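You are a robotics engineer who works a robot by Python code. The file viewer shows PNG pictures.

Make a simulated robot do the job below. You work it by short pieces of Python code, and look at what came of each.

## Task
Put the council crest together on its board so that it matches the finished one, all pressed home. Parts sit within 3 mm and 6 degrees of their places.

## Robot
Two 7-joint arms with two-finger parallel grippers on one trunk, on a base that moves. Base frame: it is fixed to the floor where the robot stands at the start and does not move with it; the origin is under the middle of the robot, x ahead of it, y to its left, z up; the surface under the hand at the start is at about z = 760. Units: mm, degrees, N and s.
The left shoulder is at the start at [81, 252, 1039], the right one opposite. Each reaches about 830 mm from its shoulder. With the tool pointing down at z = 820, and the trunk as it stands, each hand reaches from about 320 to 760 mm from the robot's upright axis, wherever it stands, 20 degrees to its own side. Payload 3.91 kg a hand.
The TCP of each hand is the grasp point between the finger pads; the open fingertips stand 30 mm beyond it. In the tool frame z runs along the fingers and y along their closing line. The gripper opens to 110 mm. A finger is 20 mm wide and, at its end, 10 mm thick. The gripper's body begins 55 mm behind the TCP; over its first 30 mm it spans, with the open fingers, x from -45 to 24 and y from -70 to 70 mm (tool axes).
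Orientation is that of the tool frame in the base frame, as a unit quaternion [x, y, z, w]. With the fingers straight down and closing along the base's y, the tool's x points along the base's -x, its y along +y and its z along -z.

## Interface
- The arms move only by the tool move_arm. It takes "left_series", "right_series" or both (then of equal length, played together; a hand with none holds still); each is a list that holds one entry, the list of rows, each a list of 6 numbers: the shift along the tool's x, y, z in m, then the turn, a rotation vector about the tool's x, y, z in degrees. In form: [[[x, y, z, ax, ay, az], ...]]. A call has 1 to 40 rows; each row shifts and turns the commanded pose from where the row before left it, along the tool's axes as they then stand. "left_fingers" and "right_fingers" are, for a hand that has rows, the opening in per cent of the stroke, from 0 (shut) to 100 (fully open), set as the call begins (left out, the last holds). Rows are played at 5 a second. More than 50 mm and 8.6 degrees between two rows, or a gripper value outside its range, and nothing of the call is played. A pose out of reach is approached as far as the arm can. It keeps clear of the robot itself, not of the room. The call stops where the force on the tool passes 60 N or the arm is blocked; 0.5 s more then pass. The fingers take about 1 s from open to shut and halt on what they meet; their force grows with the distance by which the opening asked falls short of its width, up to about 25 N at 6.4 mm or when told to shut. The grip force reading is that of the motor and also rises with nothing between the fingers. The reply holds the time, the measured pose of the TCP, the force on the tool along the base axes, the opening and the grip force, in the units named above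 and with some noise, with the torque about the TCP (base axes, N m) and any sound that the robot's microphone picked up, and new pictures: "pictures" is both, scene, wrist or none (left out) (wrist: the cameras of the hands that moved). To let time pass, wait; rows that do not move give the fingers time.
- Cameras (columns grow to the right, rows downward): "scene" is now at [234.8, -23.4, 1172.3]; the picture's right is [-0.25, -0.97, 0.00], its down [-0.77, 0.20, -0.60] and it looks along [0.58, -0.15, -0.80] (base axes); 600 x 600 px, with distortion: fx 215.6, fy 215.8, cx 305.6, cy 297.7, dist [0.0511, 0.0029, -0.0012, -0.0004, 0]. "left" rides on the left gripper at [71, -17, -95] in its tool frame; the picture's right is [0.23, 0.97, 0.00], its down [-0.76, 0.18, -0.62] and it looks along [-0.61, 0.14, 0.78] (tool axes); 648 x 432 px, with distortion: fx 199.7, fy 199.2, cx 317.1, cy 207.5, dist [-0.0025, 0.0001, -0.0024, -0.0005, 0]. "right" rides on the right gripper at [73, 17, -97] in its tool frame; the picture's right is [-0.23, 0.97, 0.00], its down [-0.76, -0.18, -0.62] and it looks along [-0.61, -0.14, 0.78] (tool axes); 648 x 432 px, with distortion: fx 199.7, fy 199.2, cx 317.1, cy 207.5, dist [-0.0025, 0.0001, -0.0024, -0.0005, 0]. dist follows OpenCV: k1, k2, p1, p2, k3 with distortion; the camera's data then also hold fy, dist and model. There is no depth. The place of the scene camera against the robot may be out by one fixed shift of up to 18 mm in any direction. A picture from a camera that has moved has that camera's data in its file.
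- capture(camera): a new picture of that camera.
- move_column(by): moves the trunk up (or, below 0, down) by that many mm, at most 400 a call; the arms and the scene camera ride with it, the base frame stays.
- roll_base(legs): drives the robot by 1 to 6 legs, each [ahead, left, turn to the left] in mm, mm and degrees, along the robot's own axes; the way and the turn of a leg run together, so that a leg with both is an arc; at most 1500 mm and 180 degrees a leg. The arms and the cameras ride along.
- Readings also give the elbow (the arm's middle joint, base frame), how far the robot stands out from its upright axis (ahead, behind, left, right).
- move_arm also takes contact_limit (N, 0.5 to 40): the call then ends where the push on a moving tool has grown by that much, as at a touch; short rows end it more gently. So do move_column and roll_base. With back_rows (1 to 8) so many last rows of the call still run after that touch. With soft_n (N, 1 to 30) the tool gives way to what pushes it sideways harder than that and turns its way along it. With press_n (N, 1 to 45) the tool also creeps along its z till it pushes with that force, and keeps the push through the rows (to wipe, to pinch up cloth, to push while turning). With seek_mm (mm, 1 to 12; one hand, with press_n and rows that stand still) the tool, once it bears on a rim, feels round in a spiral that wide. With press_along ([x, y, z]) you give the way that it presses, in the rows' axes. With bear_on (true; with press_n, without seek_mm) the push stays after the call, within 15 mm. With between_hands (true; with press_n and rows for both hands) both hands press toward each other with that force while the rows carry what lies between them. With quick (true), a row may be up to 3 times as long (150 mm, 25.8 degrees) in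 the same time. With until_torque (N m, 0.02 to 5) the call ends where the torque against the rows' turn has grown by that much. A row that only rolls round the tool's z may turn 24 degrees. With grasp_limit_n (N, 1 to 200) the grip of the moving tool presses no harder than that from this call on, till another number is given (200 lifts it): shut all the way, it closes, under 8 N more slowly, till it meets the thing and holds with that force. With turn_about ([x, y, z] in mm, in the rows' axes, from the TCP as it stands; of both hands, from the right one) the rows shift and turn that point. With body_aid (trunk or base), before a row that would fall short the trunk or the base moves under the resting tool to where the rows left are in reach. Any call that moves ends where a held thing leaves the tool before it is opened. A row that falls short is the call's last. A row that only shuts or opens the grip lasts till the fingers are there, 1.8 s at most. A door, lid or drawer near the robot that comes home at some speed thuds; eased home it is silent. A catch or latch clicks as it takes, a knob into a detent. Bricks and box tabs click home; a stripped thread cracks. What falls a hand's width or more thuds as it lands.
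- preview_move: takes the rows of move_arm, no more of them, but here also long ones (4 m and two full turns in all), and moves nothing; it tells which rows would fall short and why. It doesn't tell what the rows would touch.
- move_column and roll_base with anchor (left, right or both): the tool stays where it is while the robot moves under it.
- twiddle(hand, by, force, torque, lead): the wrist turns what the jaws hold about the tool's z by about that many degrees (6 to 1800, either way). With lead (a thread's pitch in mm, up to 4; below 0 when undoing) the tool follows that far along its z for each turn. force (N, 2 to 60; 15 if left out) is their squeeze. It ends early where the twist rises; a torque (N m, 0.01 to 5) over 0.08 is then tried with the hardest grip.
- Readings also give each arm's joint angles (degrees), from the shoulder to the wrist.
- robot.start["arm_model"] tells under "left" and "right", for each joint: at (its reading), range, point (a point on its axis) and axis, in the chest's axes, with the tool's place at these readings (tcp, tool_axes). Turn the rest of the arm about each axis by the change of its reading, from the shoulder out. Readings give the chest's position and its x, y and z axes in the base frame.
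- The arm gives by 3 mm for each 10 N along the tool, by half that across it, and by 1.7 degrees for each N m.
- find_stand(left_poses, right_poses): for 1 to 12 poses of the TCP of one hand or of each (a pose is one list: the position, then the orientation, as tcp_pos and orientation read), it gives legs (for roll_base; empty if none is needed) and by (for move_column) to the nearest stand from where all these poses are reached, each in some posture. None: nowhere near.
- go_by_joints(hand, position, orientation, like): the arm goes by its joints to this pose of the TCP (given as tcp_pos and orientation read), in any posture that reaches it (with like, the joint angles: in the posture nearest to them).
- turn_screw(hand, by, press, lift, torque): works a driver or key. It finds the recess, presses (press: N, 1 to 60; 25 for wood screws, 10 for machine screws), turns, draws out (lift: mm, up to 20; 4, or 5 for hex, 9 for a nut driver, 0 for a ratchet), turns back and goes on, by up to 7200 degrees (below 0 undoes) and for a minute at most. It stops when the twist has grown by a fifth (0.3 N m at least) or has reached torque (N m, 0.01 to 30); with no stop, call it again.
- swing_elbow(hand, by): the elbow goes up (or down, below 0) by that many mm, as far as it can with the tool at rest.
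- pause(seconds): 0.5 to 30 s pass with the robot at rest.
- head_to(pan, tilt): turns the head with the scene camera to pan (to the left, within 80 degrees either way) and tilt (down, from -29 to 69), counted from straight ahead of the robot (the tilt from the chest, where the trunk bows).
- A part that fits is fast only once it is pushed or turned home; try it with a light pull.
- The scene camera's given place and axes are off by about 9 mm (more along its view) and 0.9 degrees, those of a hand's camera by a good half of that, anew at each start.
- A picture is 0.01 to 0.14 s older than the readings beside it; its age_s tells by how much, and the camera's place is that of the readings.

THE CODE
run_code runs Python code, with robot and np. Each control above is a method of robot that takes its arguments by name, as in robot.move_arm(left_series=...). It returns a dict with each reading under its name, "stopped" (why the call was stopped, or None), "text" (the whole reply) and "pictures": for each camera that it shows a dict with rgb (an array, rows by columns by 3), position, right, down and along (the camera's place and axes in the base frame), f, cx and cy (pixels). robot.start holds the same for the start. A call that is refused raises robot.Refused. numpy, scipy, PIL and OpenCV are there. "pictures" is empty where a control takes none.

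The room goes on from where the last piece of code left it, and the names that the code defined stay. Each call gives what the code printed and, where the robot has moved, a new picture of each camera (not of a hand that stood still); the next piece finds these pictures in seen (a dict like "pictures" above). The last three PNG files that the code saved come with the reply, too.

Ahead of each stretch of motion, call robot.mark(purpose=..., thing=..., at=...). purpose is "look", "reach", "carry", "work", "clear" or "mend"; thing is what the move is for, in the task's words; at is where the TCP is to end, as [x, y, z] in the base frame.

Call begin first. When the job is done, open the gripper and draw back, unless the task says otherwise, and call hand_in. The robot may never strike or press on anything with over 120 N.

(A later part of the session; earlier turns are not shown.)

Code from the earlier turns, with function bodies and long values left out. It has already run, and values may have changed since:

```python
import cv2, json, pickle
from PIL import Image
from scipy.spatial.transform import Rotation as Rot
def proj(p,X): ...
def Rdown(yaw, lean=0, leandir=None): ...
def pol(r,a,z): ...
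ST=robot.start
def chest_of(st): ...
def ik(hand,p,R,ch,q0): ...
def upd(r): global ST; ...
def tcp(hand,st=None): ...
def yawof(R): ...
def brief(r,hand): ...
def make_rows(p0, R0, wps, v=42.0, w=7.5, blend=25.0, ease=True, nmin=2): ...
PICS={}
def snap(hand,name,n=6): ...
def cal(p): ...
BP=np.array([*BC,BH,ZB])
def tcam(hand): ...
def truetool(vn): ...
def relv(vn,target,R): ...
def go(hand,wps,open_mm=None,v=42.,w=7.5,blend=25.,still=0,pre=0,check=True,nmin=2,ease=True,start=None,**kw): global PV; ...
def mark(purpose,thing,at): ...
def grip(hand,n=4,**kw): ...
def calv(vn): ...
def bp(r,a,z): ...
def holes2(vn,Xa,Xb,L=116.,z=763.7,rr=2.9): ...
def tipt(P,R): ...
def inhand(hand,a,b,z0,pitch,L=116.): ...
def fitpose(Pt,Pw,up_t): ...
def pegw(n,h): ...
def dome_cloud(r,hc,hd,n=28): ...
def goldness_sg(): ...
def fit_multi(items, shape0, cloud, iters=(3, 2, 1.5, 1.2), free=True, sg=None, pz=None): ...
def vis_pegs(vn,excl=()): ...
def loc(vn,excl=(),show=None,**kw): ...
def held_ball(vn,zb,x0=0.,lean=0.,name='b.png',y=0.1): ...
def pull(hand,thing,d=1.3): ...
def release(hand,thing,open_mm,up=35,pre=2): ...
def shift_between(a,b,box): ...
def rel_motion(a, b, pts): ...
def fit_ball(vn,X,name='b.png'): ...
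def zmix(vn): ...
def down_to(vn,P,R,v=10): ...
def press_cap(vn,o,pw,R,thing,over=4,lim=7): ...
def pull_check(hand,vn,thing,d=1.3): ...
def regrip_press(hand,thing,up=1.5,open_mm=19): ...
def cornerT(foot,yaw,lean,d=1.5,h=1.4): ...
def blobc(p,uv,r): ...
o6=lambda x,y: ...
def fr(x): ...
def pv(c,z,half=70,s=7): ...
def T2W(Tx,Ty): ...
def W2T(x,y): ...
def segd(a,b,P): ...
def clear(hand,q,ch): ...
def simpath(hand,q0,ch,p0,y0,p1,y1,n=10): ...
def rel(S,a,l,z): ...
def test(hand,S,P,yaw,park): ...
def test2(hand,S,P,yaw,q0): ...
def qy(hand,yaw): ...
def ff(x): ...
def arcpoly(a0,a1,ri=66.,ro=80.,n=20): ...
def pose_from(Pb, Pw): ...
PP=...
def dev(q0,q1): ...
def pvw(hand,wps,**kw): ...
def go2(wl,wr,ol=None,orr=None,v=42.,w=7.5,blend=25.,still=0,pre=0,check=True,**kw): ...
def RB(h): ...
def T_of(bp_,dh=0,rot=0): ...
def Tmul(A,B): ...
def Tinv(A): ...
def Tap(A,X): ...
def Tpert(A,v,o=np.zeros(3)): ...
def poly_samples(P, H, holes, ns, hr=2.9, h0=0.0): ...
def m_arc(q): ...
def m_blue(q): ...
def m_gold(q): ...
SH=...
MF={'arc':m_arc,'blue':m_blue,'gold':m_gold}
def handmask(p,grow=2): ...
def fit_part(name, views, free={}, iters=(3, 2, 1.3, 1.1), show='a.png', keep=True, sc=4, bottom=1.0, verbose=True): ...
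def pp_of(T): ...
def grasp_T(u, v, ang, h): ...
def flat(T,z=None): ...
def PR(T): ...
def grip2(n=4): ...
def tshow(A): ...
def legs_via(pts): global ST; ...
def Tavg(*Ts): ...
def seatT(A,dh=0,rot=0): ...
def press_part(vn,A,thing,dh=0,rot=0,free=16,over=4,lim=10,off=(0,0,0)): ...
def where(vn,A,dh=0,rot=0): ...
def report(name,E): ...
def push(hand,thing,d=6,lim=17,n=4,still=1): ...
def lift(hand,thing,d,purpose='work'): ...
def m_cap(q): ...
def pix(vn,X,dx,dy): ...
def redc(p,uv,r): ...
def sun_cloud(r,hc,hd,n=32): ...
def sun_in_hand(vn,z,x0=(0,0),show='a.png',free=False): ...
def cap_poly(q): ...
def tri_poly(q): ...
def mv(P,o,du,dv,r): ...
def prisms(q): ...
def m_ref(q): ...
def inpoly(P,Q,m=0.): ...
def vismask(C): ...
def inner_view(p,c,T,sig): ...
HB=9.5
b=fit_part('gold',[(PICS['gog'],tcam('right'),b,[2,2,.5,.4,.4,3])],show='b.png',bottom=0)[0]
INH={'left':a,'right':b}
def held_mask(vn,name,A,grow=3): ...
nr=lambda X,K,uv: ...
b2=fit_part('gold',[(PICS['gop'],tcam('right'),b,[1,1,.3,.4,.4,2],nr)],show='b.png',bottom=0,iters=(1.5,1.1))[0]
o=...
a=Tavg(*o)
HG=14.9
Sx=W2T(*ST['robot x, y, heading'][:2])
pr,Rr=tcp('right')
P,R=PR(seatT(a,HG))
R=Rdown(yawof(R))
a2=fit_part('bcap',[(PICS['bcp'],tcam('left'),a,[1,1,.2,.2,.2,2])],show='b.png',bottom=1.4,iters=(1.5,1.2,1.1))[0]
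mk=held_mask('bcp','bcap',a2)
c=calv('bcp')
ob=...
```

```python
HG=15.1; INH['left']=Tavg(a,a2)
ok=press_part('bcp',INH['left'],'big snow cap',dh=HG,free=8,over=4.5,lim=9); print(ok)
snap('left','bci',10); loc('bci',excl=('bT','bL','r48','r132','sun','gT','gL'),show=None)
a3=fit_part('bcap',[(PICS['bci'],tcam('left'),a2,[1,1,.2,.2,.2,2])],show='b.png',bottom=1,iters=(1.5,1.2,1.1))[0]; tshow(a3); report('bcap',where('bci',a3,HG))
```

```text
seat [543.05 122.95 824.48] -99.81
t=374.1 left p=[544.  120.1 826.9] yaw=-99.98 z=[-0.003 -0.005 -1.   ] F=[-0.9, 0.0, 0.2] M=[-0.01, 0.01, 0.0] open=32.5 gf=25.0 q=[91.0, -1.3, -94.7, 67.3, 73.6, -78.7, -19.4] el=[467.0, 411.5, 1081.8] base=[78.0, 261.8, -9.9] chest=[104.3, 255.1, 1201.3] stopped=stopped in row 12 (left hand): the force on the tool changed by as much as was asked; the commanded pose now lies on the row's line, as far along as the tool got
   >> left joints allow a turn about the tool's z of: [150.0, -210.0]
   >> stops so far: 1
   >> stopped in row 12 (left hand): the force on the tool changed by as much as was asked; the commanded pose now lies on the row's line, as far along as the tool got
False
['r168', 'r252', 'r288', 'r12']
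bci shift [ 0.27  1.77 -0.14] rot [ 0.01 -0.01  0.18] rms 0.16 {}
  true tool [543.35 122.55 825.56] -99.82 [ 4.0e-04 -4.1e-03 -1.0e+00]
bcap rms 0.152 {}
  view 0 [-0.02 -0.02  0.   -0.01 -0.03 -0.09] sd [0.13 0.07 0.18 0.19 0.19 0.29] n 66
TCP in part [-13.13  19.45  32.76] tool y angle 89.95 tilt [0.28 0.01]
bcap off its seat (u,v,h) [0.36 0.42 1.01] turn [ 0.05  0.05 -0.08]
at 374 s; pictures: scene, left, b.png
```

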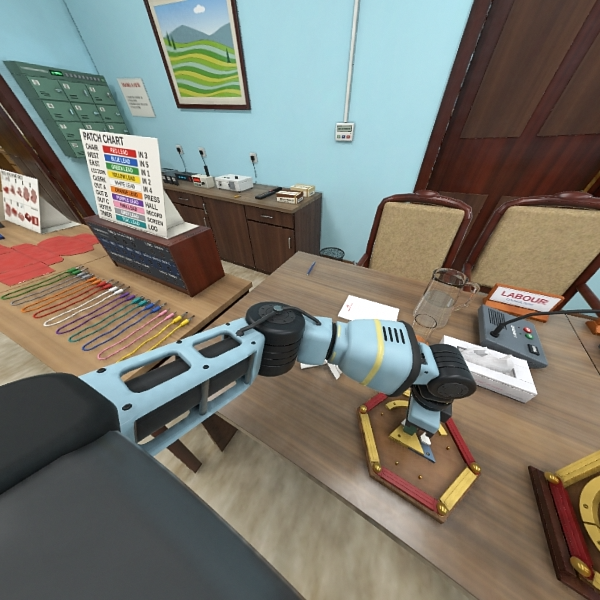

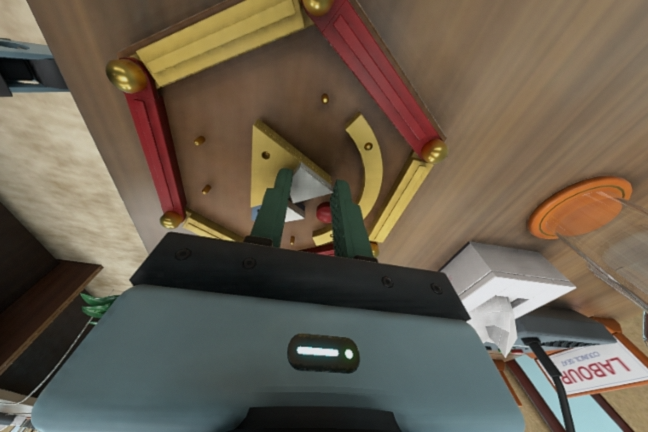

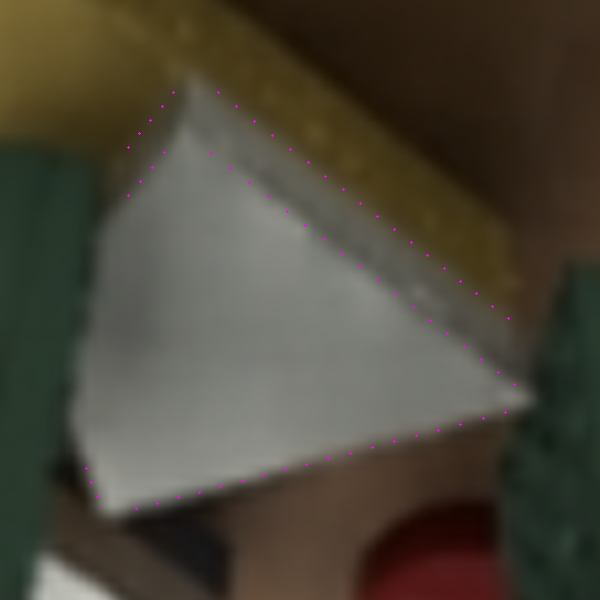

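```python
ok=push('left','big snow cap',7,14,5,1); print(ok)
snap('left','bcj',10); loc('bcj',excl=('bT','bL','r48','r132','sun','gT','gL'),show=None)
a4=fit_part('bcap',[(PICS['bcj'],tcam('left'),a3,[1,1,1,.4,.4,2])],show='b.png',bottom=1,iters=(1.5,1.2,1.1))[0]; tshow(a4); report('bcap',where('bcj',a4,HG))
```

```text
t=375.9 left p=[544.8 119.9 824.2] yaw=-100.07 z=[-0.003  0.    -1.   ] F=[-2.3, 1.5, 0.1] M=[0.0, 0.07, 0.0] open=32.5 gf=24.9 q=[90.8, -1.6, -94.6, 66.6, 73.7, -78.9, -20.0] el=[464.3, 411.1, 1080.6] base=[78.0, 261.8, -9.9] chest=[103.3, 256.3, 1202.5] stopped=stopped in row 6 (left hand): the force on the tool changed by as much as was asked; the commanded pose now lies on the row's line, as far along as the tool got
   >> left joints allow a turn about the tool's z of: [150.0, -200.0]
   >> heard: snap
   >> stops so far: 1
   >> stopped in row 6 (left hand): the force on the tool changed by as much as was asked; the commanded pose now lies on the row's line, as far along as the tool got
True
['r168', 'r252', 'r288', 'r12']
bcj shift [-1.34  1.08 -0.45] rot [ 0.04 -0.01  0.23] rms 0.18 {}
  true tool [543.11 122.75 824.37] -99.86 [-0.0036 -0.002  -1.    ]
bcap rms 0.181 {}
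  view 0 [ 0.28  0.06 -0.27 -0.02  0.03 -0.19] sd [0.29 0.09 0.45 0.35 0.34 0.33] n 66
TCP in part [-13.44  19.38  33.03] tool y angle 90.14 tilt [0.31 0.03]
bcap off its seat (u,v,h) [ 0.43  0.1  -0.42] turn [-0.21  0.17 -0.3 ]
at 376 s; pictures: scene, b.png
```

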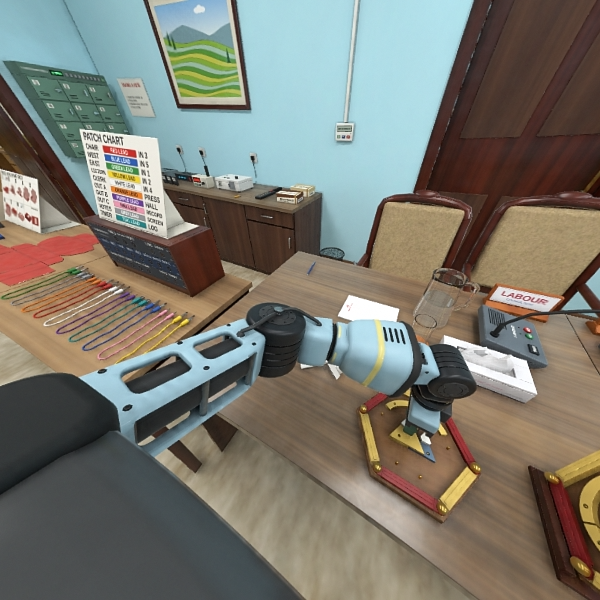

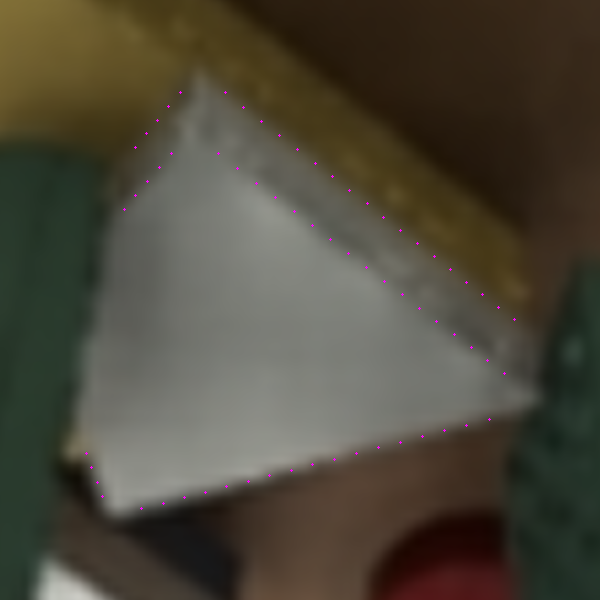

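```python
f=pull('left','big snow cap',1.7)
snap('left','bck',8)
if f<-1.8:
    release('left','big snow cap',41,up=40)
    snap('left','bcr',10)
    Sx=W2T(*ST['robot x, y, heading'][:2]); pl,Rl=tcp('left')
    GBl=grasp_T(*pol(73,110,0)[:2],290,33.3); GCr=grasp_T(*pol(73,70,0)[:2],70,33.3)
    tB=Tmul(T_of(PP['B']),GBl); tC=Tmul(T_of(PP['C']),GCr); print(tB[1].round(),yawof(PR(tB)[1]),W2T(*tB[1][:2]).round(),tC[1].round(),yawof(PR(tC)[1]),W2T(*tC[1][:2]).round())
    mark('reach','second and third ring arcs',tB[1])
    r=go('left',[(pl+[5,40,110],Rdown(-93)),(rel(Sx,500,160,1095),Rdown(-80))],open_mm=32,blend=60)
    S1=np.array([75,-605.])
    if r['stopped'] is None and min(ST['left_elbow'][2],ST['right_elbow'][2])>1130:
        r=upd(robot.roll_base(legs=legs_via([(30,-330),S1]))); brief(r,'left'); brief(r,'right'); print(W2T(*ST['robot x, y, heading'][:2]))
```

```text
t=376.9 left p=[544.8 120.  824.3] yaw=-100.07 z=[-0.003 -0.003 -1.   ] F=[-1.2, 0.6, -3.4] M=[-0.02, 0.05, 0.02] open=32.5 gf=24.9 q=[90.8, -1.4, -94.6, 67.0, 73.6, -78.8, -19.7] el=[465.1, 410.6, 1079.0] base=[78.0, 261.8, -9.9] chest=[103.8, 256.0, 1202.6] stopped=None
   >> left joints allow a turn about the tool's z of: [150.0, -210.0]
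   >> stops so far: 1
t=378.7 left p=[545.4 119.9 865.7] yaw=-100.07 z=[-0.    -0.003 -1.   ] F=[-0.1, -0.1, -0.1] M=[-0.01, -0.04, 0.01] open=41.2 gf=0.0 q=[94.0, -0.2, -91.9, 71.0, 75.3, -82.9, -18.1] el=[475.1, 416.2, 1100.6] base=[78.0, 261.8, -9.9] chest=[103.6, 256.1, 1202.6] stopped=None
   >> left joints allow a turn about the tool's z of: [150.0, -210.0]
   >> stops so far: 1
[ 514. -718.  792.] -75.88375931907136 [ 628. -620.] [ 428. -680.  792.] 60.80340098879685 [ 537. -598.]
t=381.1 left p=[ 597.7  335.8 1093.9] yaw=-80.18 z=[-0.006  0.002 -1.   ] F=[-0.2, 0.4, -0.5] M=[-0.03, 0.01, -0.04] open=32.3 gf=0.0 q=[112.8, 33.9, -78.9, 95.9, 94.0, -102.6, -7.7] el=[478.5, 610.5, 1217.4] base=[78.0, 261.8, -9.9] chest=[103.3, 255.5, 1203.6] stopped=None
   >> left joints allow a turn about the tool's z of: [160.0, -180.0]
   >> stops so far: 1
t=389.6 left p=[ 489.  -538.9 1094.7] yaw=-80.34 z=[-0.003  0.003 -1.   ] F=[0.0, 0.7, 0.6] M=[-0.03, -0.01, -0.02] open=32.3 gf=0.1 q=[112.8, 33.9, -78.9, 96.0, 94.0, -102.7, -7.7] el=[375.0, -265.3, 1216.5] base=[-28.1, -609.0, -9.6] chest=[-3.0, -615.7, 1203.2] stopped=None
   >> stops so far: 1
t=389.6 right p=[ 357.1 -954.8 1094.3] yaw=61.59 z=[-0.003  0.001 -1.   ] F=[-0.3, 0.0, -0.5] M=[0.01, 0.03, -0.03] open=32.4 gf=0.0 q=[118.0, 55.9, -84.3, 112.4, 99.2, -99.6, -13.9] el=[132.3, -1158.5, 1226.1] base=[-28.1, -609.0, -9.6] chest=[-3.0, -615.7, 1203.2] stopped=None
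   >> stops so far: 1
[  75.22854629 -604.9886576 ]
at 390 s; pictures: scene, right, left
```

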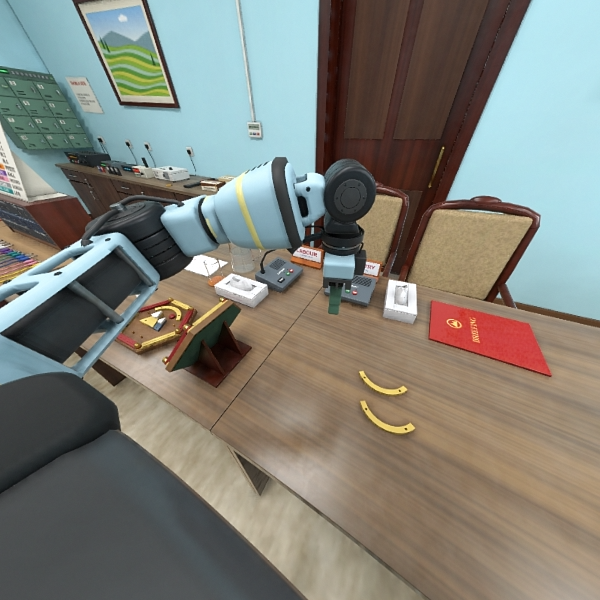

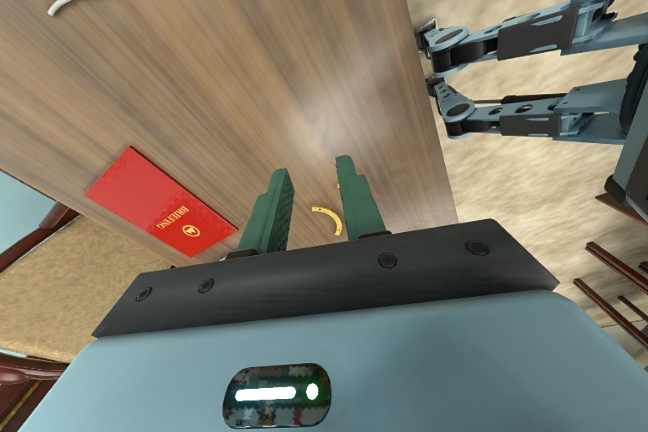

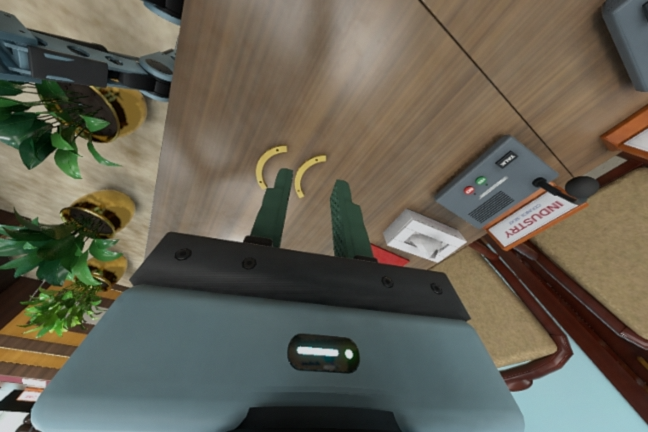

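```python
mark('reach','second ring arc',tB[1]); P,R=PR(tB)
r=go('left',[(np.r_[P[:2],845],R)])
print(clear('left',np.array(ST['left_joint angles']),chest_of(ST)))
snap('left','aBh',8); p=PICS['aBh']
o=fit_part('arc',[(p,cal(p),T_of(PP[k]),[3,3,1,.1,.1,3]) for k in 'BC'],bottom=.5)
for T in o: print(pp_of(T).round(2))
tB=Tmul(flat(o[0]),GBl); wl=relv('aBh',*PR(tB)); print(wl[0].round(1),truetool('aBh')[0].round(1),p['tcp'])
if abs(wl[0][2]-792.5)<2:
    r=go('left',[wl],v=14); snap('left','aBd',5)
    a=fit_part('arc',[(PICS['aBd'],tcam('left'),Tinv(GBl),[2,2,2,.3,.3,2])],show='b.png',bottom=.3)[0]; tshow(a); print(GBl[1])
```

```text
t=391.9 left p=[ 514.2 -720.7  843.1] yaw=-75.78 z=[-0.002  0.004 -1.   ] F=[0.0, 0.1, -0.1] M=[0.01, 0.0, 0.0] open=32.3 gf=0.1 q=[92.0, -0.3, -89.3, 54.1, 75.0, -80.4, -10.5] el=[361.5, -457.6, 1094.2] base=[-28.1, -609.3, -9.6] chest=[-3.9, -617.5, 1203.6] stopped=None
   >> left joints allow a turn about the tool's z of: [160.0, -190.0]
   >> stops so far: 1
[187, 197, 390]
arc rms 0.107 {}
  view 0 [ 0.88 -0.46 -1.15 -0.   -0.01  0.08] sd [0.06 0.06 0.19 0.1  0.1  0.07] n 186
  view 1 [ 0.94 -0.09 -1.7  -0.04  0.03 -0.06] sd [0.08 0.06 0.21 0.11 0.1  0.06] n 201
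[ 585.55 -698.95  174.19  757.85]
[ 491.89 -715.01  170.74  757.35]
[ 514.6 -718.8  790.8] [ 514.5 -718.7  843.4] [ 514.2 -720.7  843.1]
t=393.5 left p=[ 515.  -717.4  792.5] yaw=-75.78 z=[-0.     0.003 -1.   ] F=[-0.1, 0.4, 0.2] M=[-0.01, -0.03, 0.01] open=32.3 gf=0.0 q=[88.2, -3.1, -92.0, 46.4, 74.4, -74.8, -14.0] el=[351.4, -473.3, 1073.5] base=[-28.1, -609.3, -9.6] chest=[-4.2, -618.0, 1202.2] stopped=None
   >> left joints allow a turn about the tool's z of: [160.0, -190.0]
   >> stops so far: 1
arc rms 0.122 {}
  view 0 [-0.12 -0.2  -0.02 -0.12  0.1   0.08] sd [0.05 0.08 0.18 0.23 0.16 0.1 ] n 204
TCP in part [-24.89  68.78  33.29] tool y angle -70.08 tilt [0.1  0.12]
[-24.96747046  68.59756132  33.3       ]
at 394 s; pictures: scene, left, a.png, b.png
```

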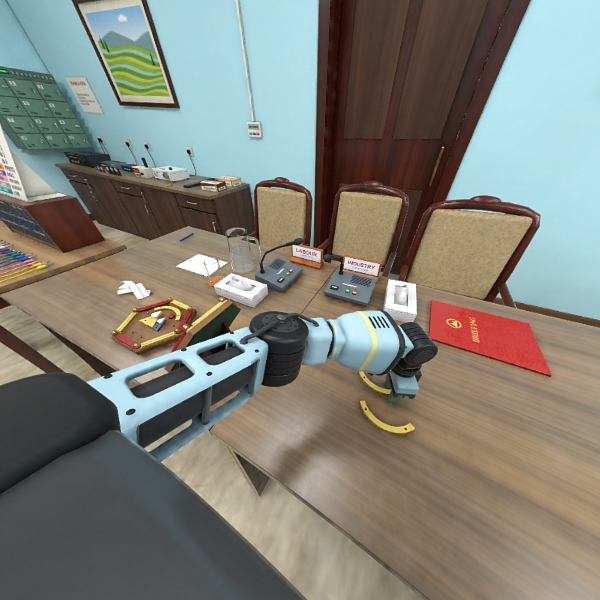

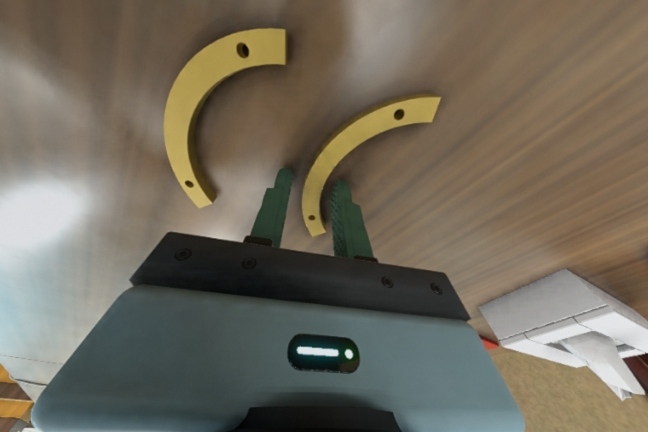

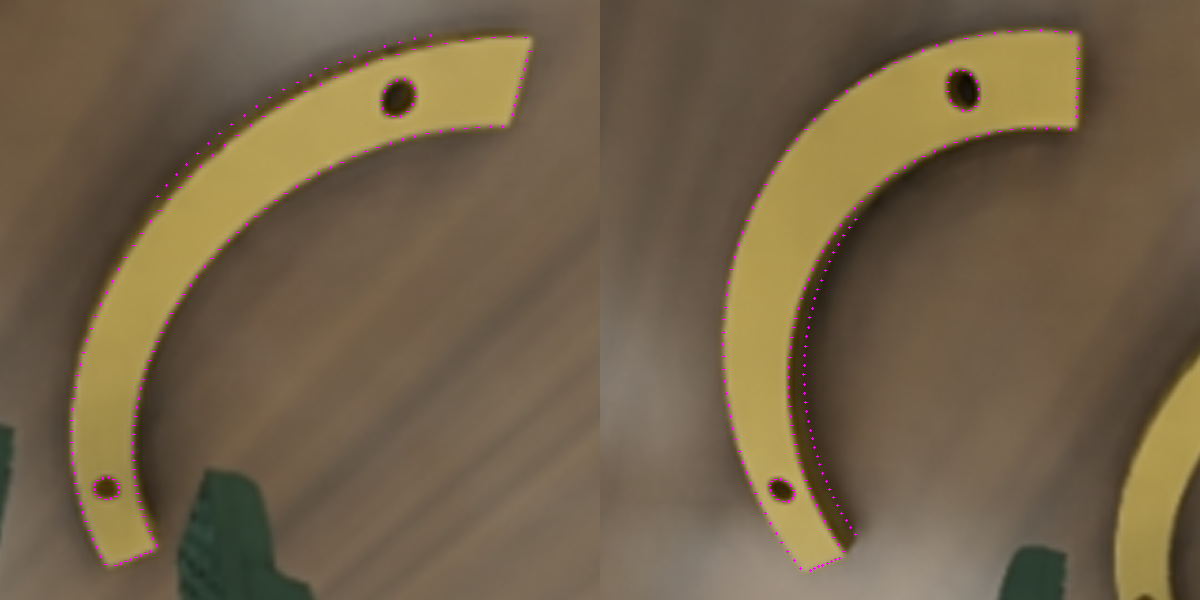

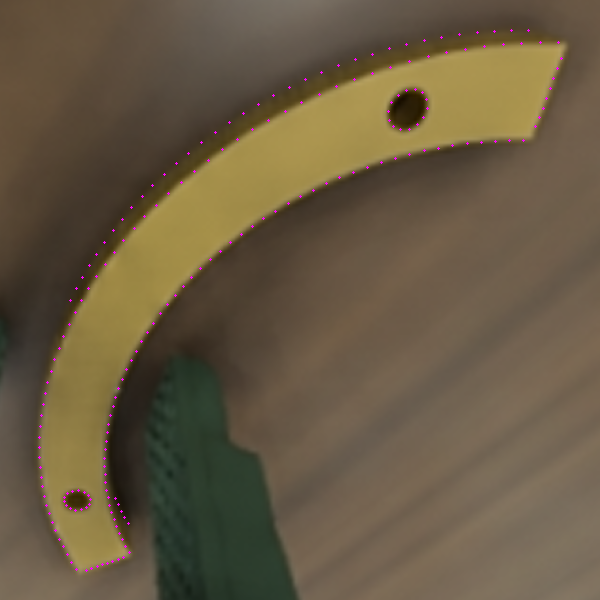

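```python
grip('left',4); snap('left','aBg',8)
a=fit_part('arc',[(PICS['aBg'],tcam('left'),a,[2,2,.5,.7,.7,3])],show=None,bottom=.3,iters=(4,3,2,1.3,1.1))[0]; tshow(a); INH['left']=a
Sx=W2T(*ST['robot x, y, heading'][:2]); pl,Rl=tcp('left'); P,R=PR(tC); pr,Rr=tcp('right')
mark('reach','third ring arc (right hand), while the left lifts the second',P)
if ST['left_opening']>11:
    wl_=[(pl+[0,0,40],Rl),(rel(Sx,520,150,1020),Rdown(-45)),(rel(Sx,500,220,1095),Rdown(-25))]
    wr_=[(rel(Sx,450,-170,1000),R),(np.r_[P[:2],880],R),(np.r_[P[:2],845],R)]
    n=max(len(make_rows(*tcp('left'),wl_)),len(make_rows(*tcp('right'),wr_)))
    def trace(h,w):
        p,Q=tcp(h); o=[]
        for r_ in make_rows(p,Q,w,nmin=n): p=p+Q.apply(np.array(r_[:3])*1000); Q=Q*Rot.from_rotvec(np.radians(r_[3:])); o.append(p)
        return np.array(o)
    A_,B_=trace('left',wl_),trace('right',wr_); dh=np.linalg.norm((A_-B_)[:,:2],axis=1); print(dh.round(),(A_-B_)[:,2].round())
    if dh.min()>205:
        r=go2(wl_,wr_); snap('right','aCh',8); p=PICS['aCh']
        oC=fit_part('arc',[(p,cal(p),T_of(PP['C']),[3,3,1,.1,.1,3])],bottom=.3)[0]; print(pp_of(oC).round(2))
```

```text
t=394.7 left p=[ 515.  -717.2  792.6] yaw=-75.94 z=[-0.001 -0.004 -1.   ] F=[-0.7, 0.1, 0.3] M=[-0.02, -0.02, -0.02] open=13.8 gf=24.9 q=[88.2, -2.7, -91.9, 47.0, 74.2, -74.5, -13.8] el=[351.3, -470.5, 1071.8] base=[-28.1, -609.3, -9.6] chest=[-4.2, -618.1, 1202.2] stopped=None
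   >> left joints allow a turn about the tool's z of: [160.0, -190.0]
   >> stops so far: 1
arc rms 0.13 {}
  view 0 [-0.43  0.23  0.08  0.12 -0.13 -2.25] sd [0.06 0.11 0.21 0.32 0.2  0.12] n 162
TCP in part [-24.52  67.65  33.26] tool y angle -67.84 tilt [-0.04  0.01]
[277. 261. 253. 247. 240. 232. 223. 215. 206. 199. 209. 216.] [-280. -237. -180. -124.  -69.  -17.   35.   87.  137.  187.  228.  250.]
at 395 s; pictures: scene, left
```

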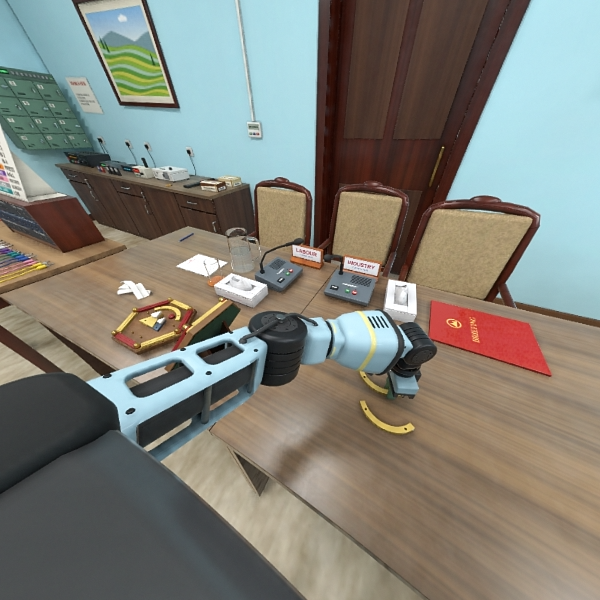

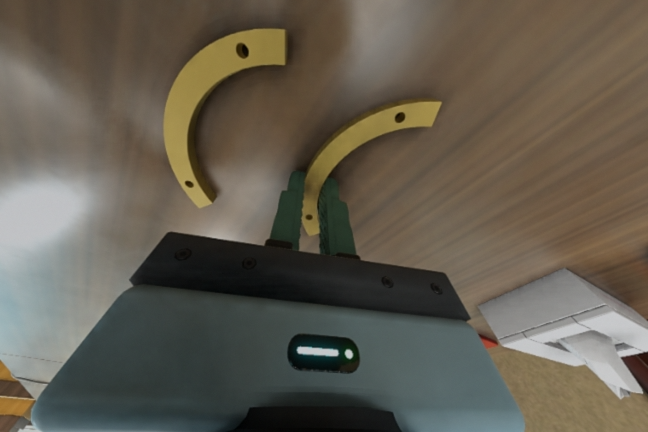

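```python
wl_=[(pl+[0,0,40],Rl),(rel(Sx,520,195,1000),Rdown(-45)),(rel(Sx,500,235,1095),Rdown(-25))]
wr_=[(rel(Sx,450,-200,990),R),(np.r_[P[:2],865],R),(np.r_[P[:2],845],R)]
n=max(len(make_rows(*tcp('left'),wl_)),len(make_rows(*tcp('right'),wr_)))
A_,B_=trace('left',wl_),trace('right',wr_); dh=np.linalg.norm((A_-B_)[:,:2],axis=1); print(dh.round(),(A_-B_)[:,2].round())
ch=chest_of(ST); q=np.array(ST['left_joint angles']); cl=[]
for x in A_: q,e=ik('left',x,Rdown(-50),ch,q); cl.append(min(clear('left',q,ch)))
print(cl)
if dh.min()>210 and min(cl)>60:
    r=go2(wl_,wr_); snap('right','aCh',8); p=PICS['aCh']
    oC=fit_part('arc',[(p,cal(p),T_of(PP['C']),[3,3,1,.1,.1,3])],bottom=.3)[0]; print(pp_of(oC).round(2))
```

```text
[279. 269. 270. 275. 277. 275. 272. 270. 265. 250. 232. 227. 231.] [-280. -237. -182. -130.  -81.  -39.    4.   46.   89.  138.  189.  227.
  250.]
[185, 178, 153, 131, 117, 110, 108, 107, 112, 124, 137, 147, 152]
t=397.8 left p=[ 504.  -463.5 1094.9] yaw=-24.96 z=[ 0.002  0.002 -1.   ] F=[0.4, -0.5, -0.4] M=[-0.01, 0.0, -0.02] open=13.8 gf=25.0 q=[111.5, 44.5, -77.2, 98.6, 93.1, -103.5, 39.5] el=[347.5, -207.2, 1209.1] base=[-28.1, -609.3, -9.6] chest=[-4.9, -617.6, 1204.3] stopped=None
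   >> left joints allow a turn about the tool's z of: [210.0, -130.0]
   >> right joints allow a turn about the tool's z of: [170.0, -180.0]
   >> stops so far: 1
t=397.8 right p=[ 427.4 -678.5  847. ] yaw=60.57 z=[-0.     0.004 -1.   ] F=[1.1, -0.2, 0.5] M=[0.03, -0.02, 0.0] open=32.4 gf=0.0 q=[94.0, 8.5, -97.0, 82.8, 75.3, -78.8, 6.2] el=[283.0, -943.6, 1103.9] base=[-28.1, -609.3, -9.6] chest=[-4.9, -617.6, 1204.3] stopped=None
   >> left joints allow a turn about the tool's z of: [210.0, -130.0]
   >> right joints allow a turn about the tool's z of: [170.0, -180.0]
   >> stops so far: 1
arc rms 0.141 {}
  view 0 [ 0.17 -1.64 -1.38 -0.    0.01  0.12] sd [0.06 0.05 0.16 0.1  0.1  0.07] n 183
[ 493.31 -715.81  170.92  757.62]
at 398 s; pictures: scene, right, left, a.png
```

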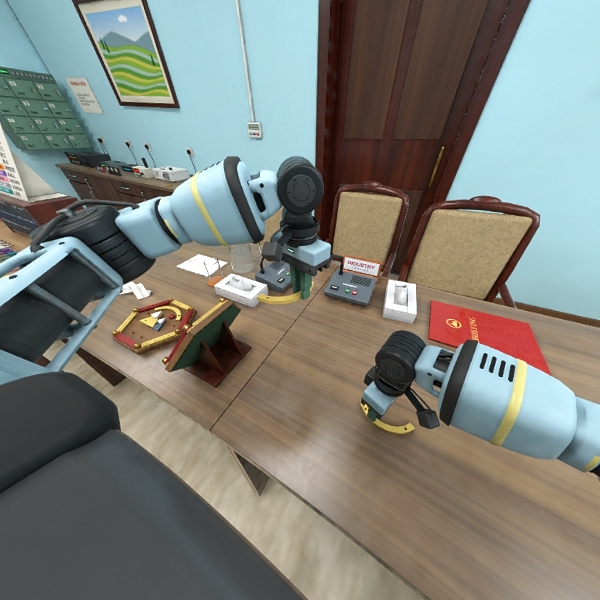

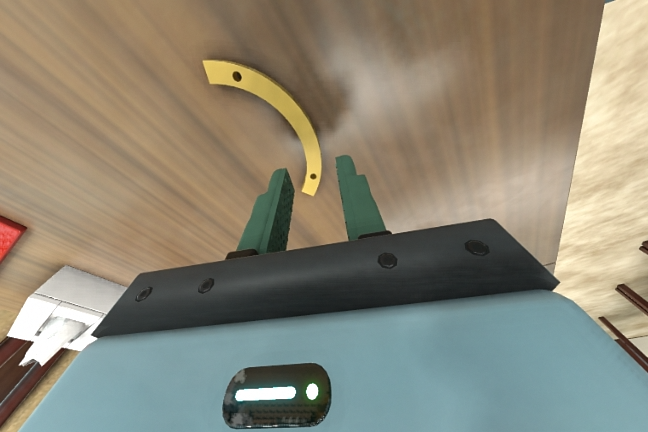

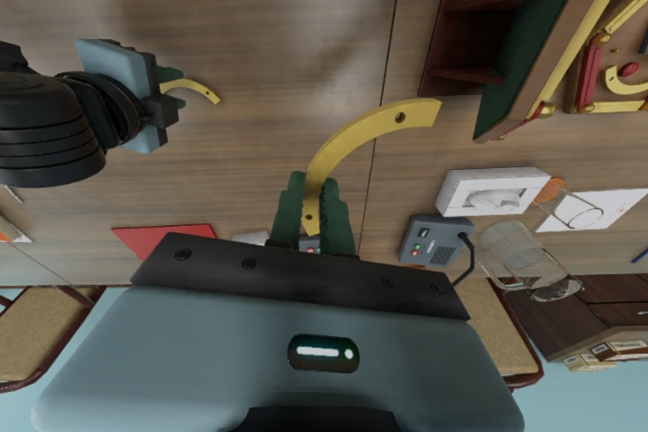

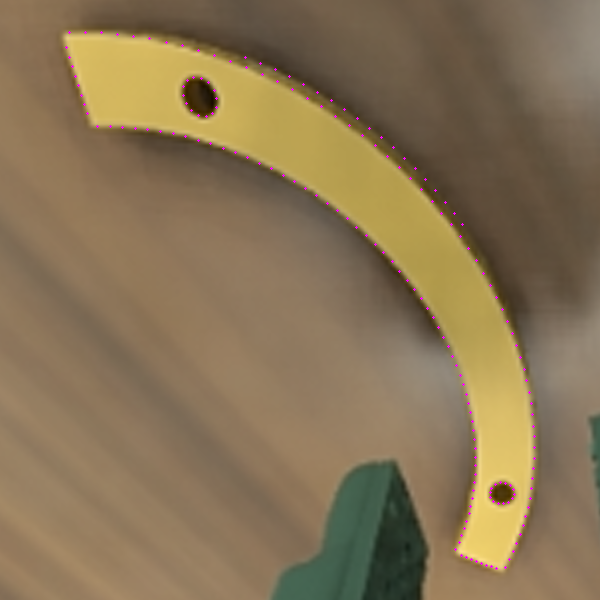

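```python
GCr=grasp_T(*pol(73,70,0)[:2],70,34.); tC=Tmul(flat(oC),GCr); wr=relv('aCh',*PR(tC)); print(wr[0].round(1),truetool('aCh')[0].round(1),PICS['aCh']['tcp'])
mark('reach','third ring arc',tC[1]); r=go('right',[wr],v=14); snap('right','aCd',5)
b=fit_part('arc',[(PICS['aCd'],tcam('right'),Tinv(GCr),[2,2,2,.3,.3,2])],show=None,bottom=.3)[0]; tshow(b)
if np.abs(Tinv(b)[1]-GCr[1]).max()<1.6:
    grip('right',4); snap('right','aCg',8)
    b=fit_part('arc',[(PICS['aCg'],tcam('right'),b,[2,2,.5,.7,.7,3])],show='b.png',bottom=.3,iters=(4,3,2,1.3,1.1))[0]; tshow(b); INH['right']=b
    tg=seatT(b,0,120); print(tg[1].round(1),yawof(PR(tg)[1])); pr,Rr=tcp('right')
    mark('carry','second ring arc (left hand) and third ring arc (right hand)',tg[1])
    r=go('right',[(pr+[0,0,40],Rr),(rel(Sx,440,-200,1095),Rdown(15))])
    S2=np.array([45,255.])
    if r['stopped'] is None and min(ST['left_elbow'][2],ST['right_elbow'][2])>1130 and ST['left_opening']>11 and ST['right_opening']>11:
        r=upd(robot.roll_base(legs=legs_via([(30,-330),S2]))); brief(r,'left'); brief(r,'right'); print(W2T(*ST['robot x, y, heading'][:2]))
        snap('left','K0left',10); snap('right','K0right',8)
```

```text
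[ 428.8 -680.2  794.5] [ 428.1 -678.6  844.1] [ 427.4 -678.5  847. ]
t=399.3 right p=[ 430.  -680.8  792.5] yaw=60.93 z=[-0.002  0.003 -1.   ] F=[-0.4, 0.0, 0.2] M=[0.02, 0.01, 0.0] open=32.4 gf=0.1 q=[89.8, 6.7, -100.2, 76.4, 73.0, -73.6, 3.0] el=[274.7, -931.0, 1075.5] base=[-28.1, -609.3, -9.6] chest=[-5.0, -617.6, 1204.5] stopped=None
   >> right joints allow a turn about the tool's z of: [200.0, -170.0]
   >> stops so far: 1
arc rms 0.171 {}
  view 0 [ 0.06  0.61  0.62 -0.15  0.04 -0.07] sd [0.07 0.06 0.15 0.23 0.16 0.1 ] n 201
TCP in part [24.89 67.94 33.4 ] tool y angle 70.07 tilt [0.04 0.15]
t=400.9 right p=[ 429.9 -680.7  792.6] yaw=61.02 z=[-0.002 -0.001 -1.   ] F=[-0.1, -0.1, 0.1] M=[0.0, 0.03, -0.01] open=13.6 gf=24.7 q=[89.9, 6.5, -100.3, 76.4, 72.8, -73.8, 3.2] el=[278.6, -930.9, 1077.9] base=[-28.1, -609.3, -9.6] chest=[-5.0, -617.6, 1204.6] stopped=None
   >> right joints allow a turn about the tool's z of: [200.0, -170.0]
   >> stops so far: 1
arc rms 0.169 {}
  view 0 [ 0.14 -0.53 -0.19 -0.01 -0.29  1.95] sd [0.08 0.08 0.18 0.28 0.19 0.12] n 168
TCP in part [25.   67.62 33.47] tool y angle 68.12 tilt [-0.25  0.16]
[521.6 185.4 810.2] -1.5729560996859533
t=403.6 right p=[ 372.6 -880.6 1094.7] yaw=15.06 z=[ 0.  0. -1.] F=[-0.1, 0.8, -0.6] M=[-0.01, 0.0, -0.01] open=13.6 gf=25.3 q=[115.7, 44.3, -81.5, 111.4, 98.6, -100.1, 43.2] el=[185.2, -1120.3, 1226.4] base=[-28.1, -609.3, -9.6] chest=[-5.2, -617.6, 1204.7] stopped=None
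   >> right joints allow a turn about the tool's z of: [130.0, -210.0]
   >> stops so far: 1
t=411.9 left p=[ 626.8  389.9 1093.9] yaw=-25.18 z=[ 0.004 -0.001 -1.   ] F=[0.5, 0.3, -1.1] M=[0.02, 0.03, -0.01] open=13.8 gf=24.9 q=[111.4, 44.6, -77.3, 98.6, 93.1, -103.5, 39.4] el=[469.2, 645.2, 1212.4] base=[85.4, 243.4, -9.9] chest=[115.9, 237.0, 1203.4] stopped=None
   >> stops so far: 1
t=411.9 right p=[ 490.8  -27.9 1095.7] yaw=14.82 z=[-0.002 -0.    -1.   ] F=[-0.2, 0.2, -0.4] M=[0.0, -0.02, 0.05] open=13.6 gf=25.2 q=[115.6, 44.4, -81.6, 111.4, 98.5, -100.1, 43.1] el=[305.7, -268.3, 1228.9] base=[85.4, 243.4, -9.9] chest=[115.9, 237.0, 1203.4] stopped=None
   >> stops so far: 1
[ 43.03559937 254.33178564]
at 412 s; pictures: scene, right, left, b.png
```

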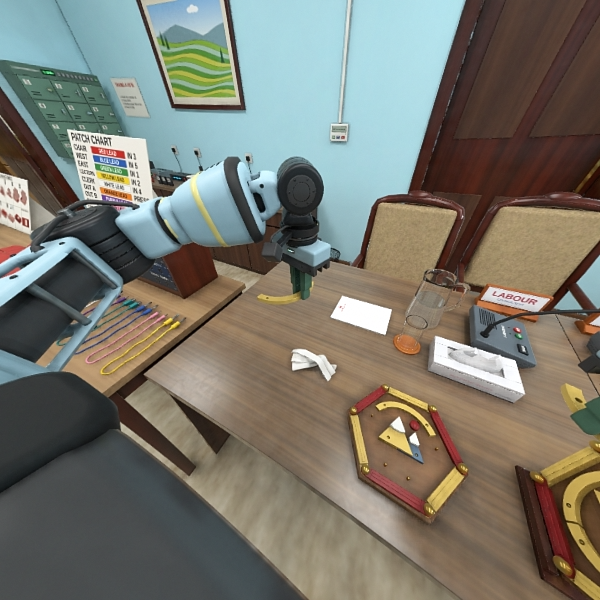

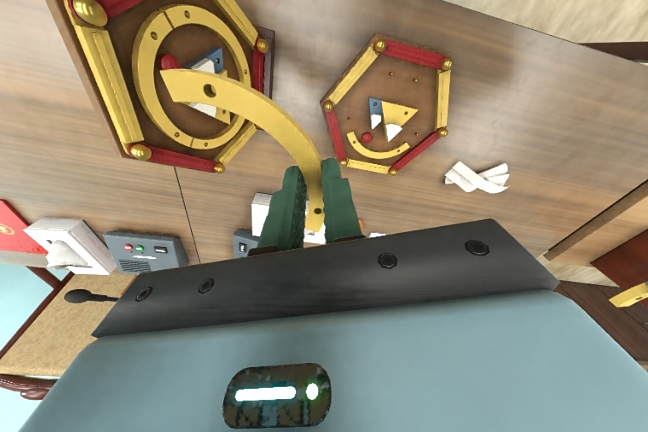

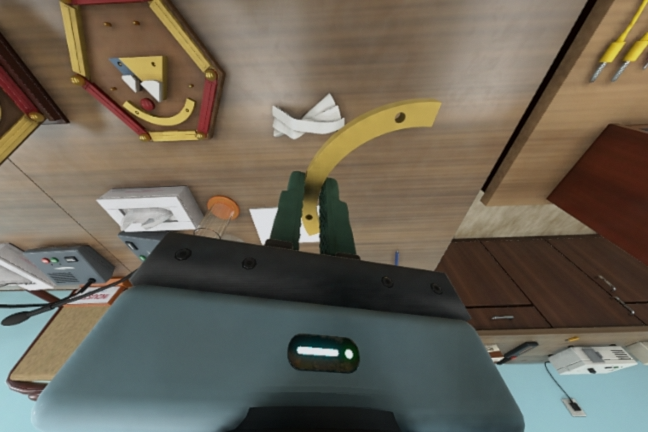

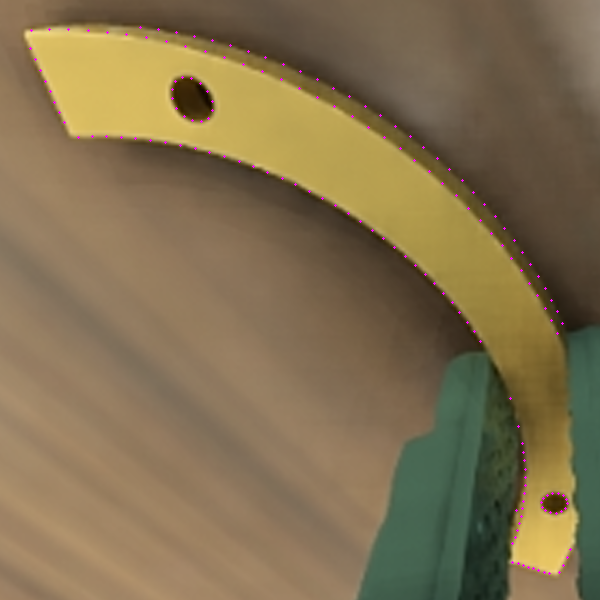

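```python
P,R=PR(seatT(INH['right'],0,120)); R=Rdown(yawof(R)); mark('carry','third ring arc',P)
r=go('right',[(np.r_[P[:2]+[-8,-50],960],R),(P+[0,0,32],R)],blend=60)
print(clear('right',np.array(ST['right_joint angles']),chest_of(ST)))
snap('right','aCp',10)
b2=fit_part('arc',[(PICS['aCp'],tcam('right'),INH['right'],[1,1,.5,.7,.7,2])],show='b.png',bottom=.3,iters=(1.5,1.2,1.1))[0]; tshow(b2)
Image.fromarray(cv2.resize(PICS['aCp']['rgb'][:270,100:480],None,fx=3,fy=3,interpolation=cv2.INTER_CUBIC)).save('a.png')
```

```text
t=414.6 right p=[521.6 186.7 842.6] yaw=-1.37 z=[ 0.002  0.002 -1.   ] F=[-0.3, -0.5, -0.3] M=[0.0, 0.02, 0.0] open=13.6 gf=24.9 q=[93.6, 8.5, -98.3, 87.9, 73.8, -79.0, 73.5] el=[404.6, -89.9, 1099.9] base=[85.4, 243.6, -9.9] chest=[116.3, 236.4, 1203.8] stopped=None
   >> right joints allow a turn about the tool's z of: [130.0, -240.0]
   >> stops so far: 1
[82, 92, 222]
arc rms 0.226 {}
  view 0 [ 0.02 -0.18 -0.18 -0.27 -0.06  0.04] sd [0.09 0.09 0.19 0.3  0.2  0.13] n 168
TCP in part [25.01 67.65 33.63] tool y angle 68.08 tilt [-0.31  0.43]
at 415 s; pictures: scene, right, b.png, a.png
```

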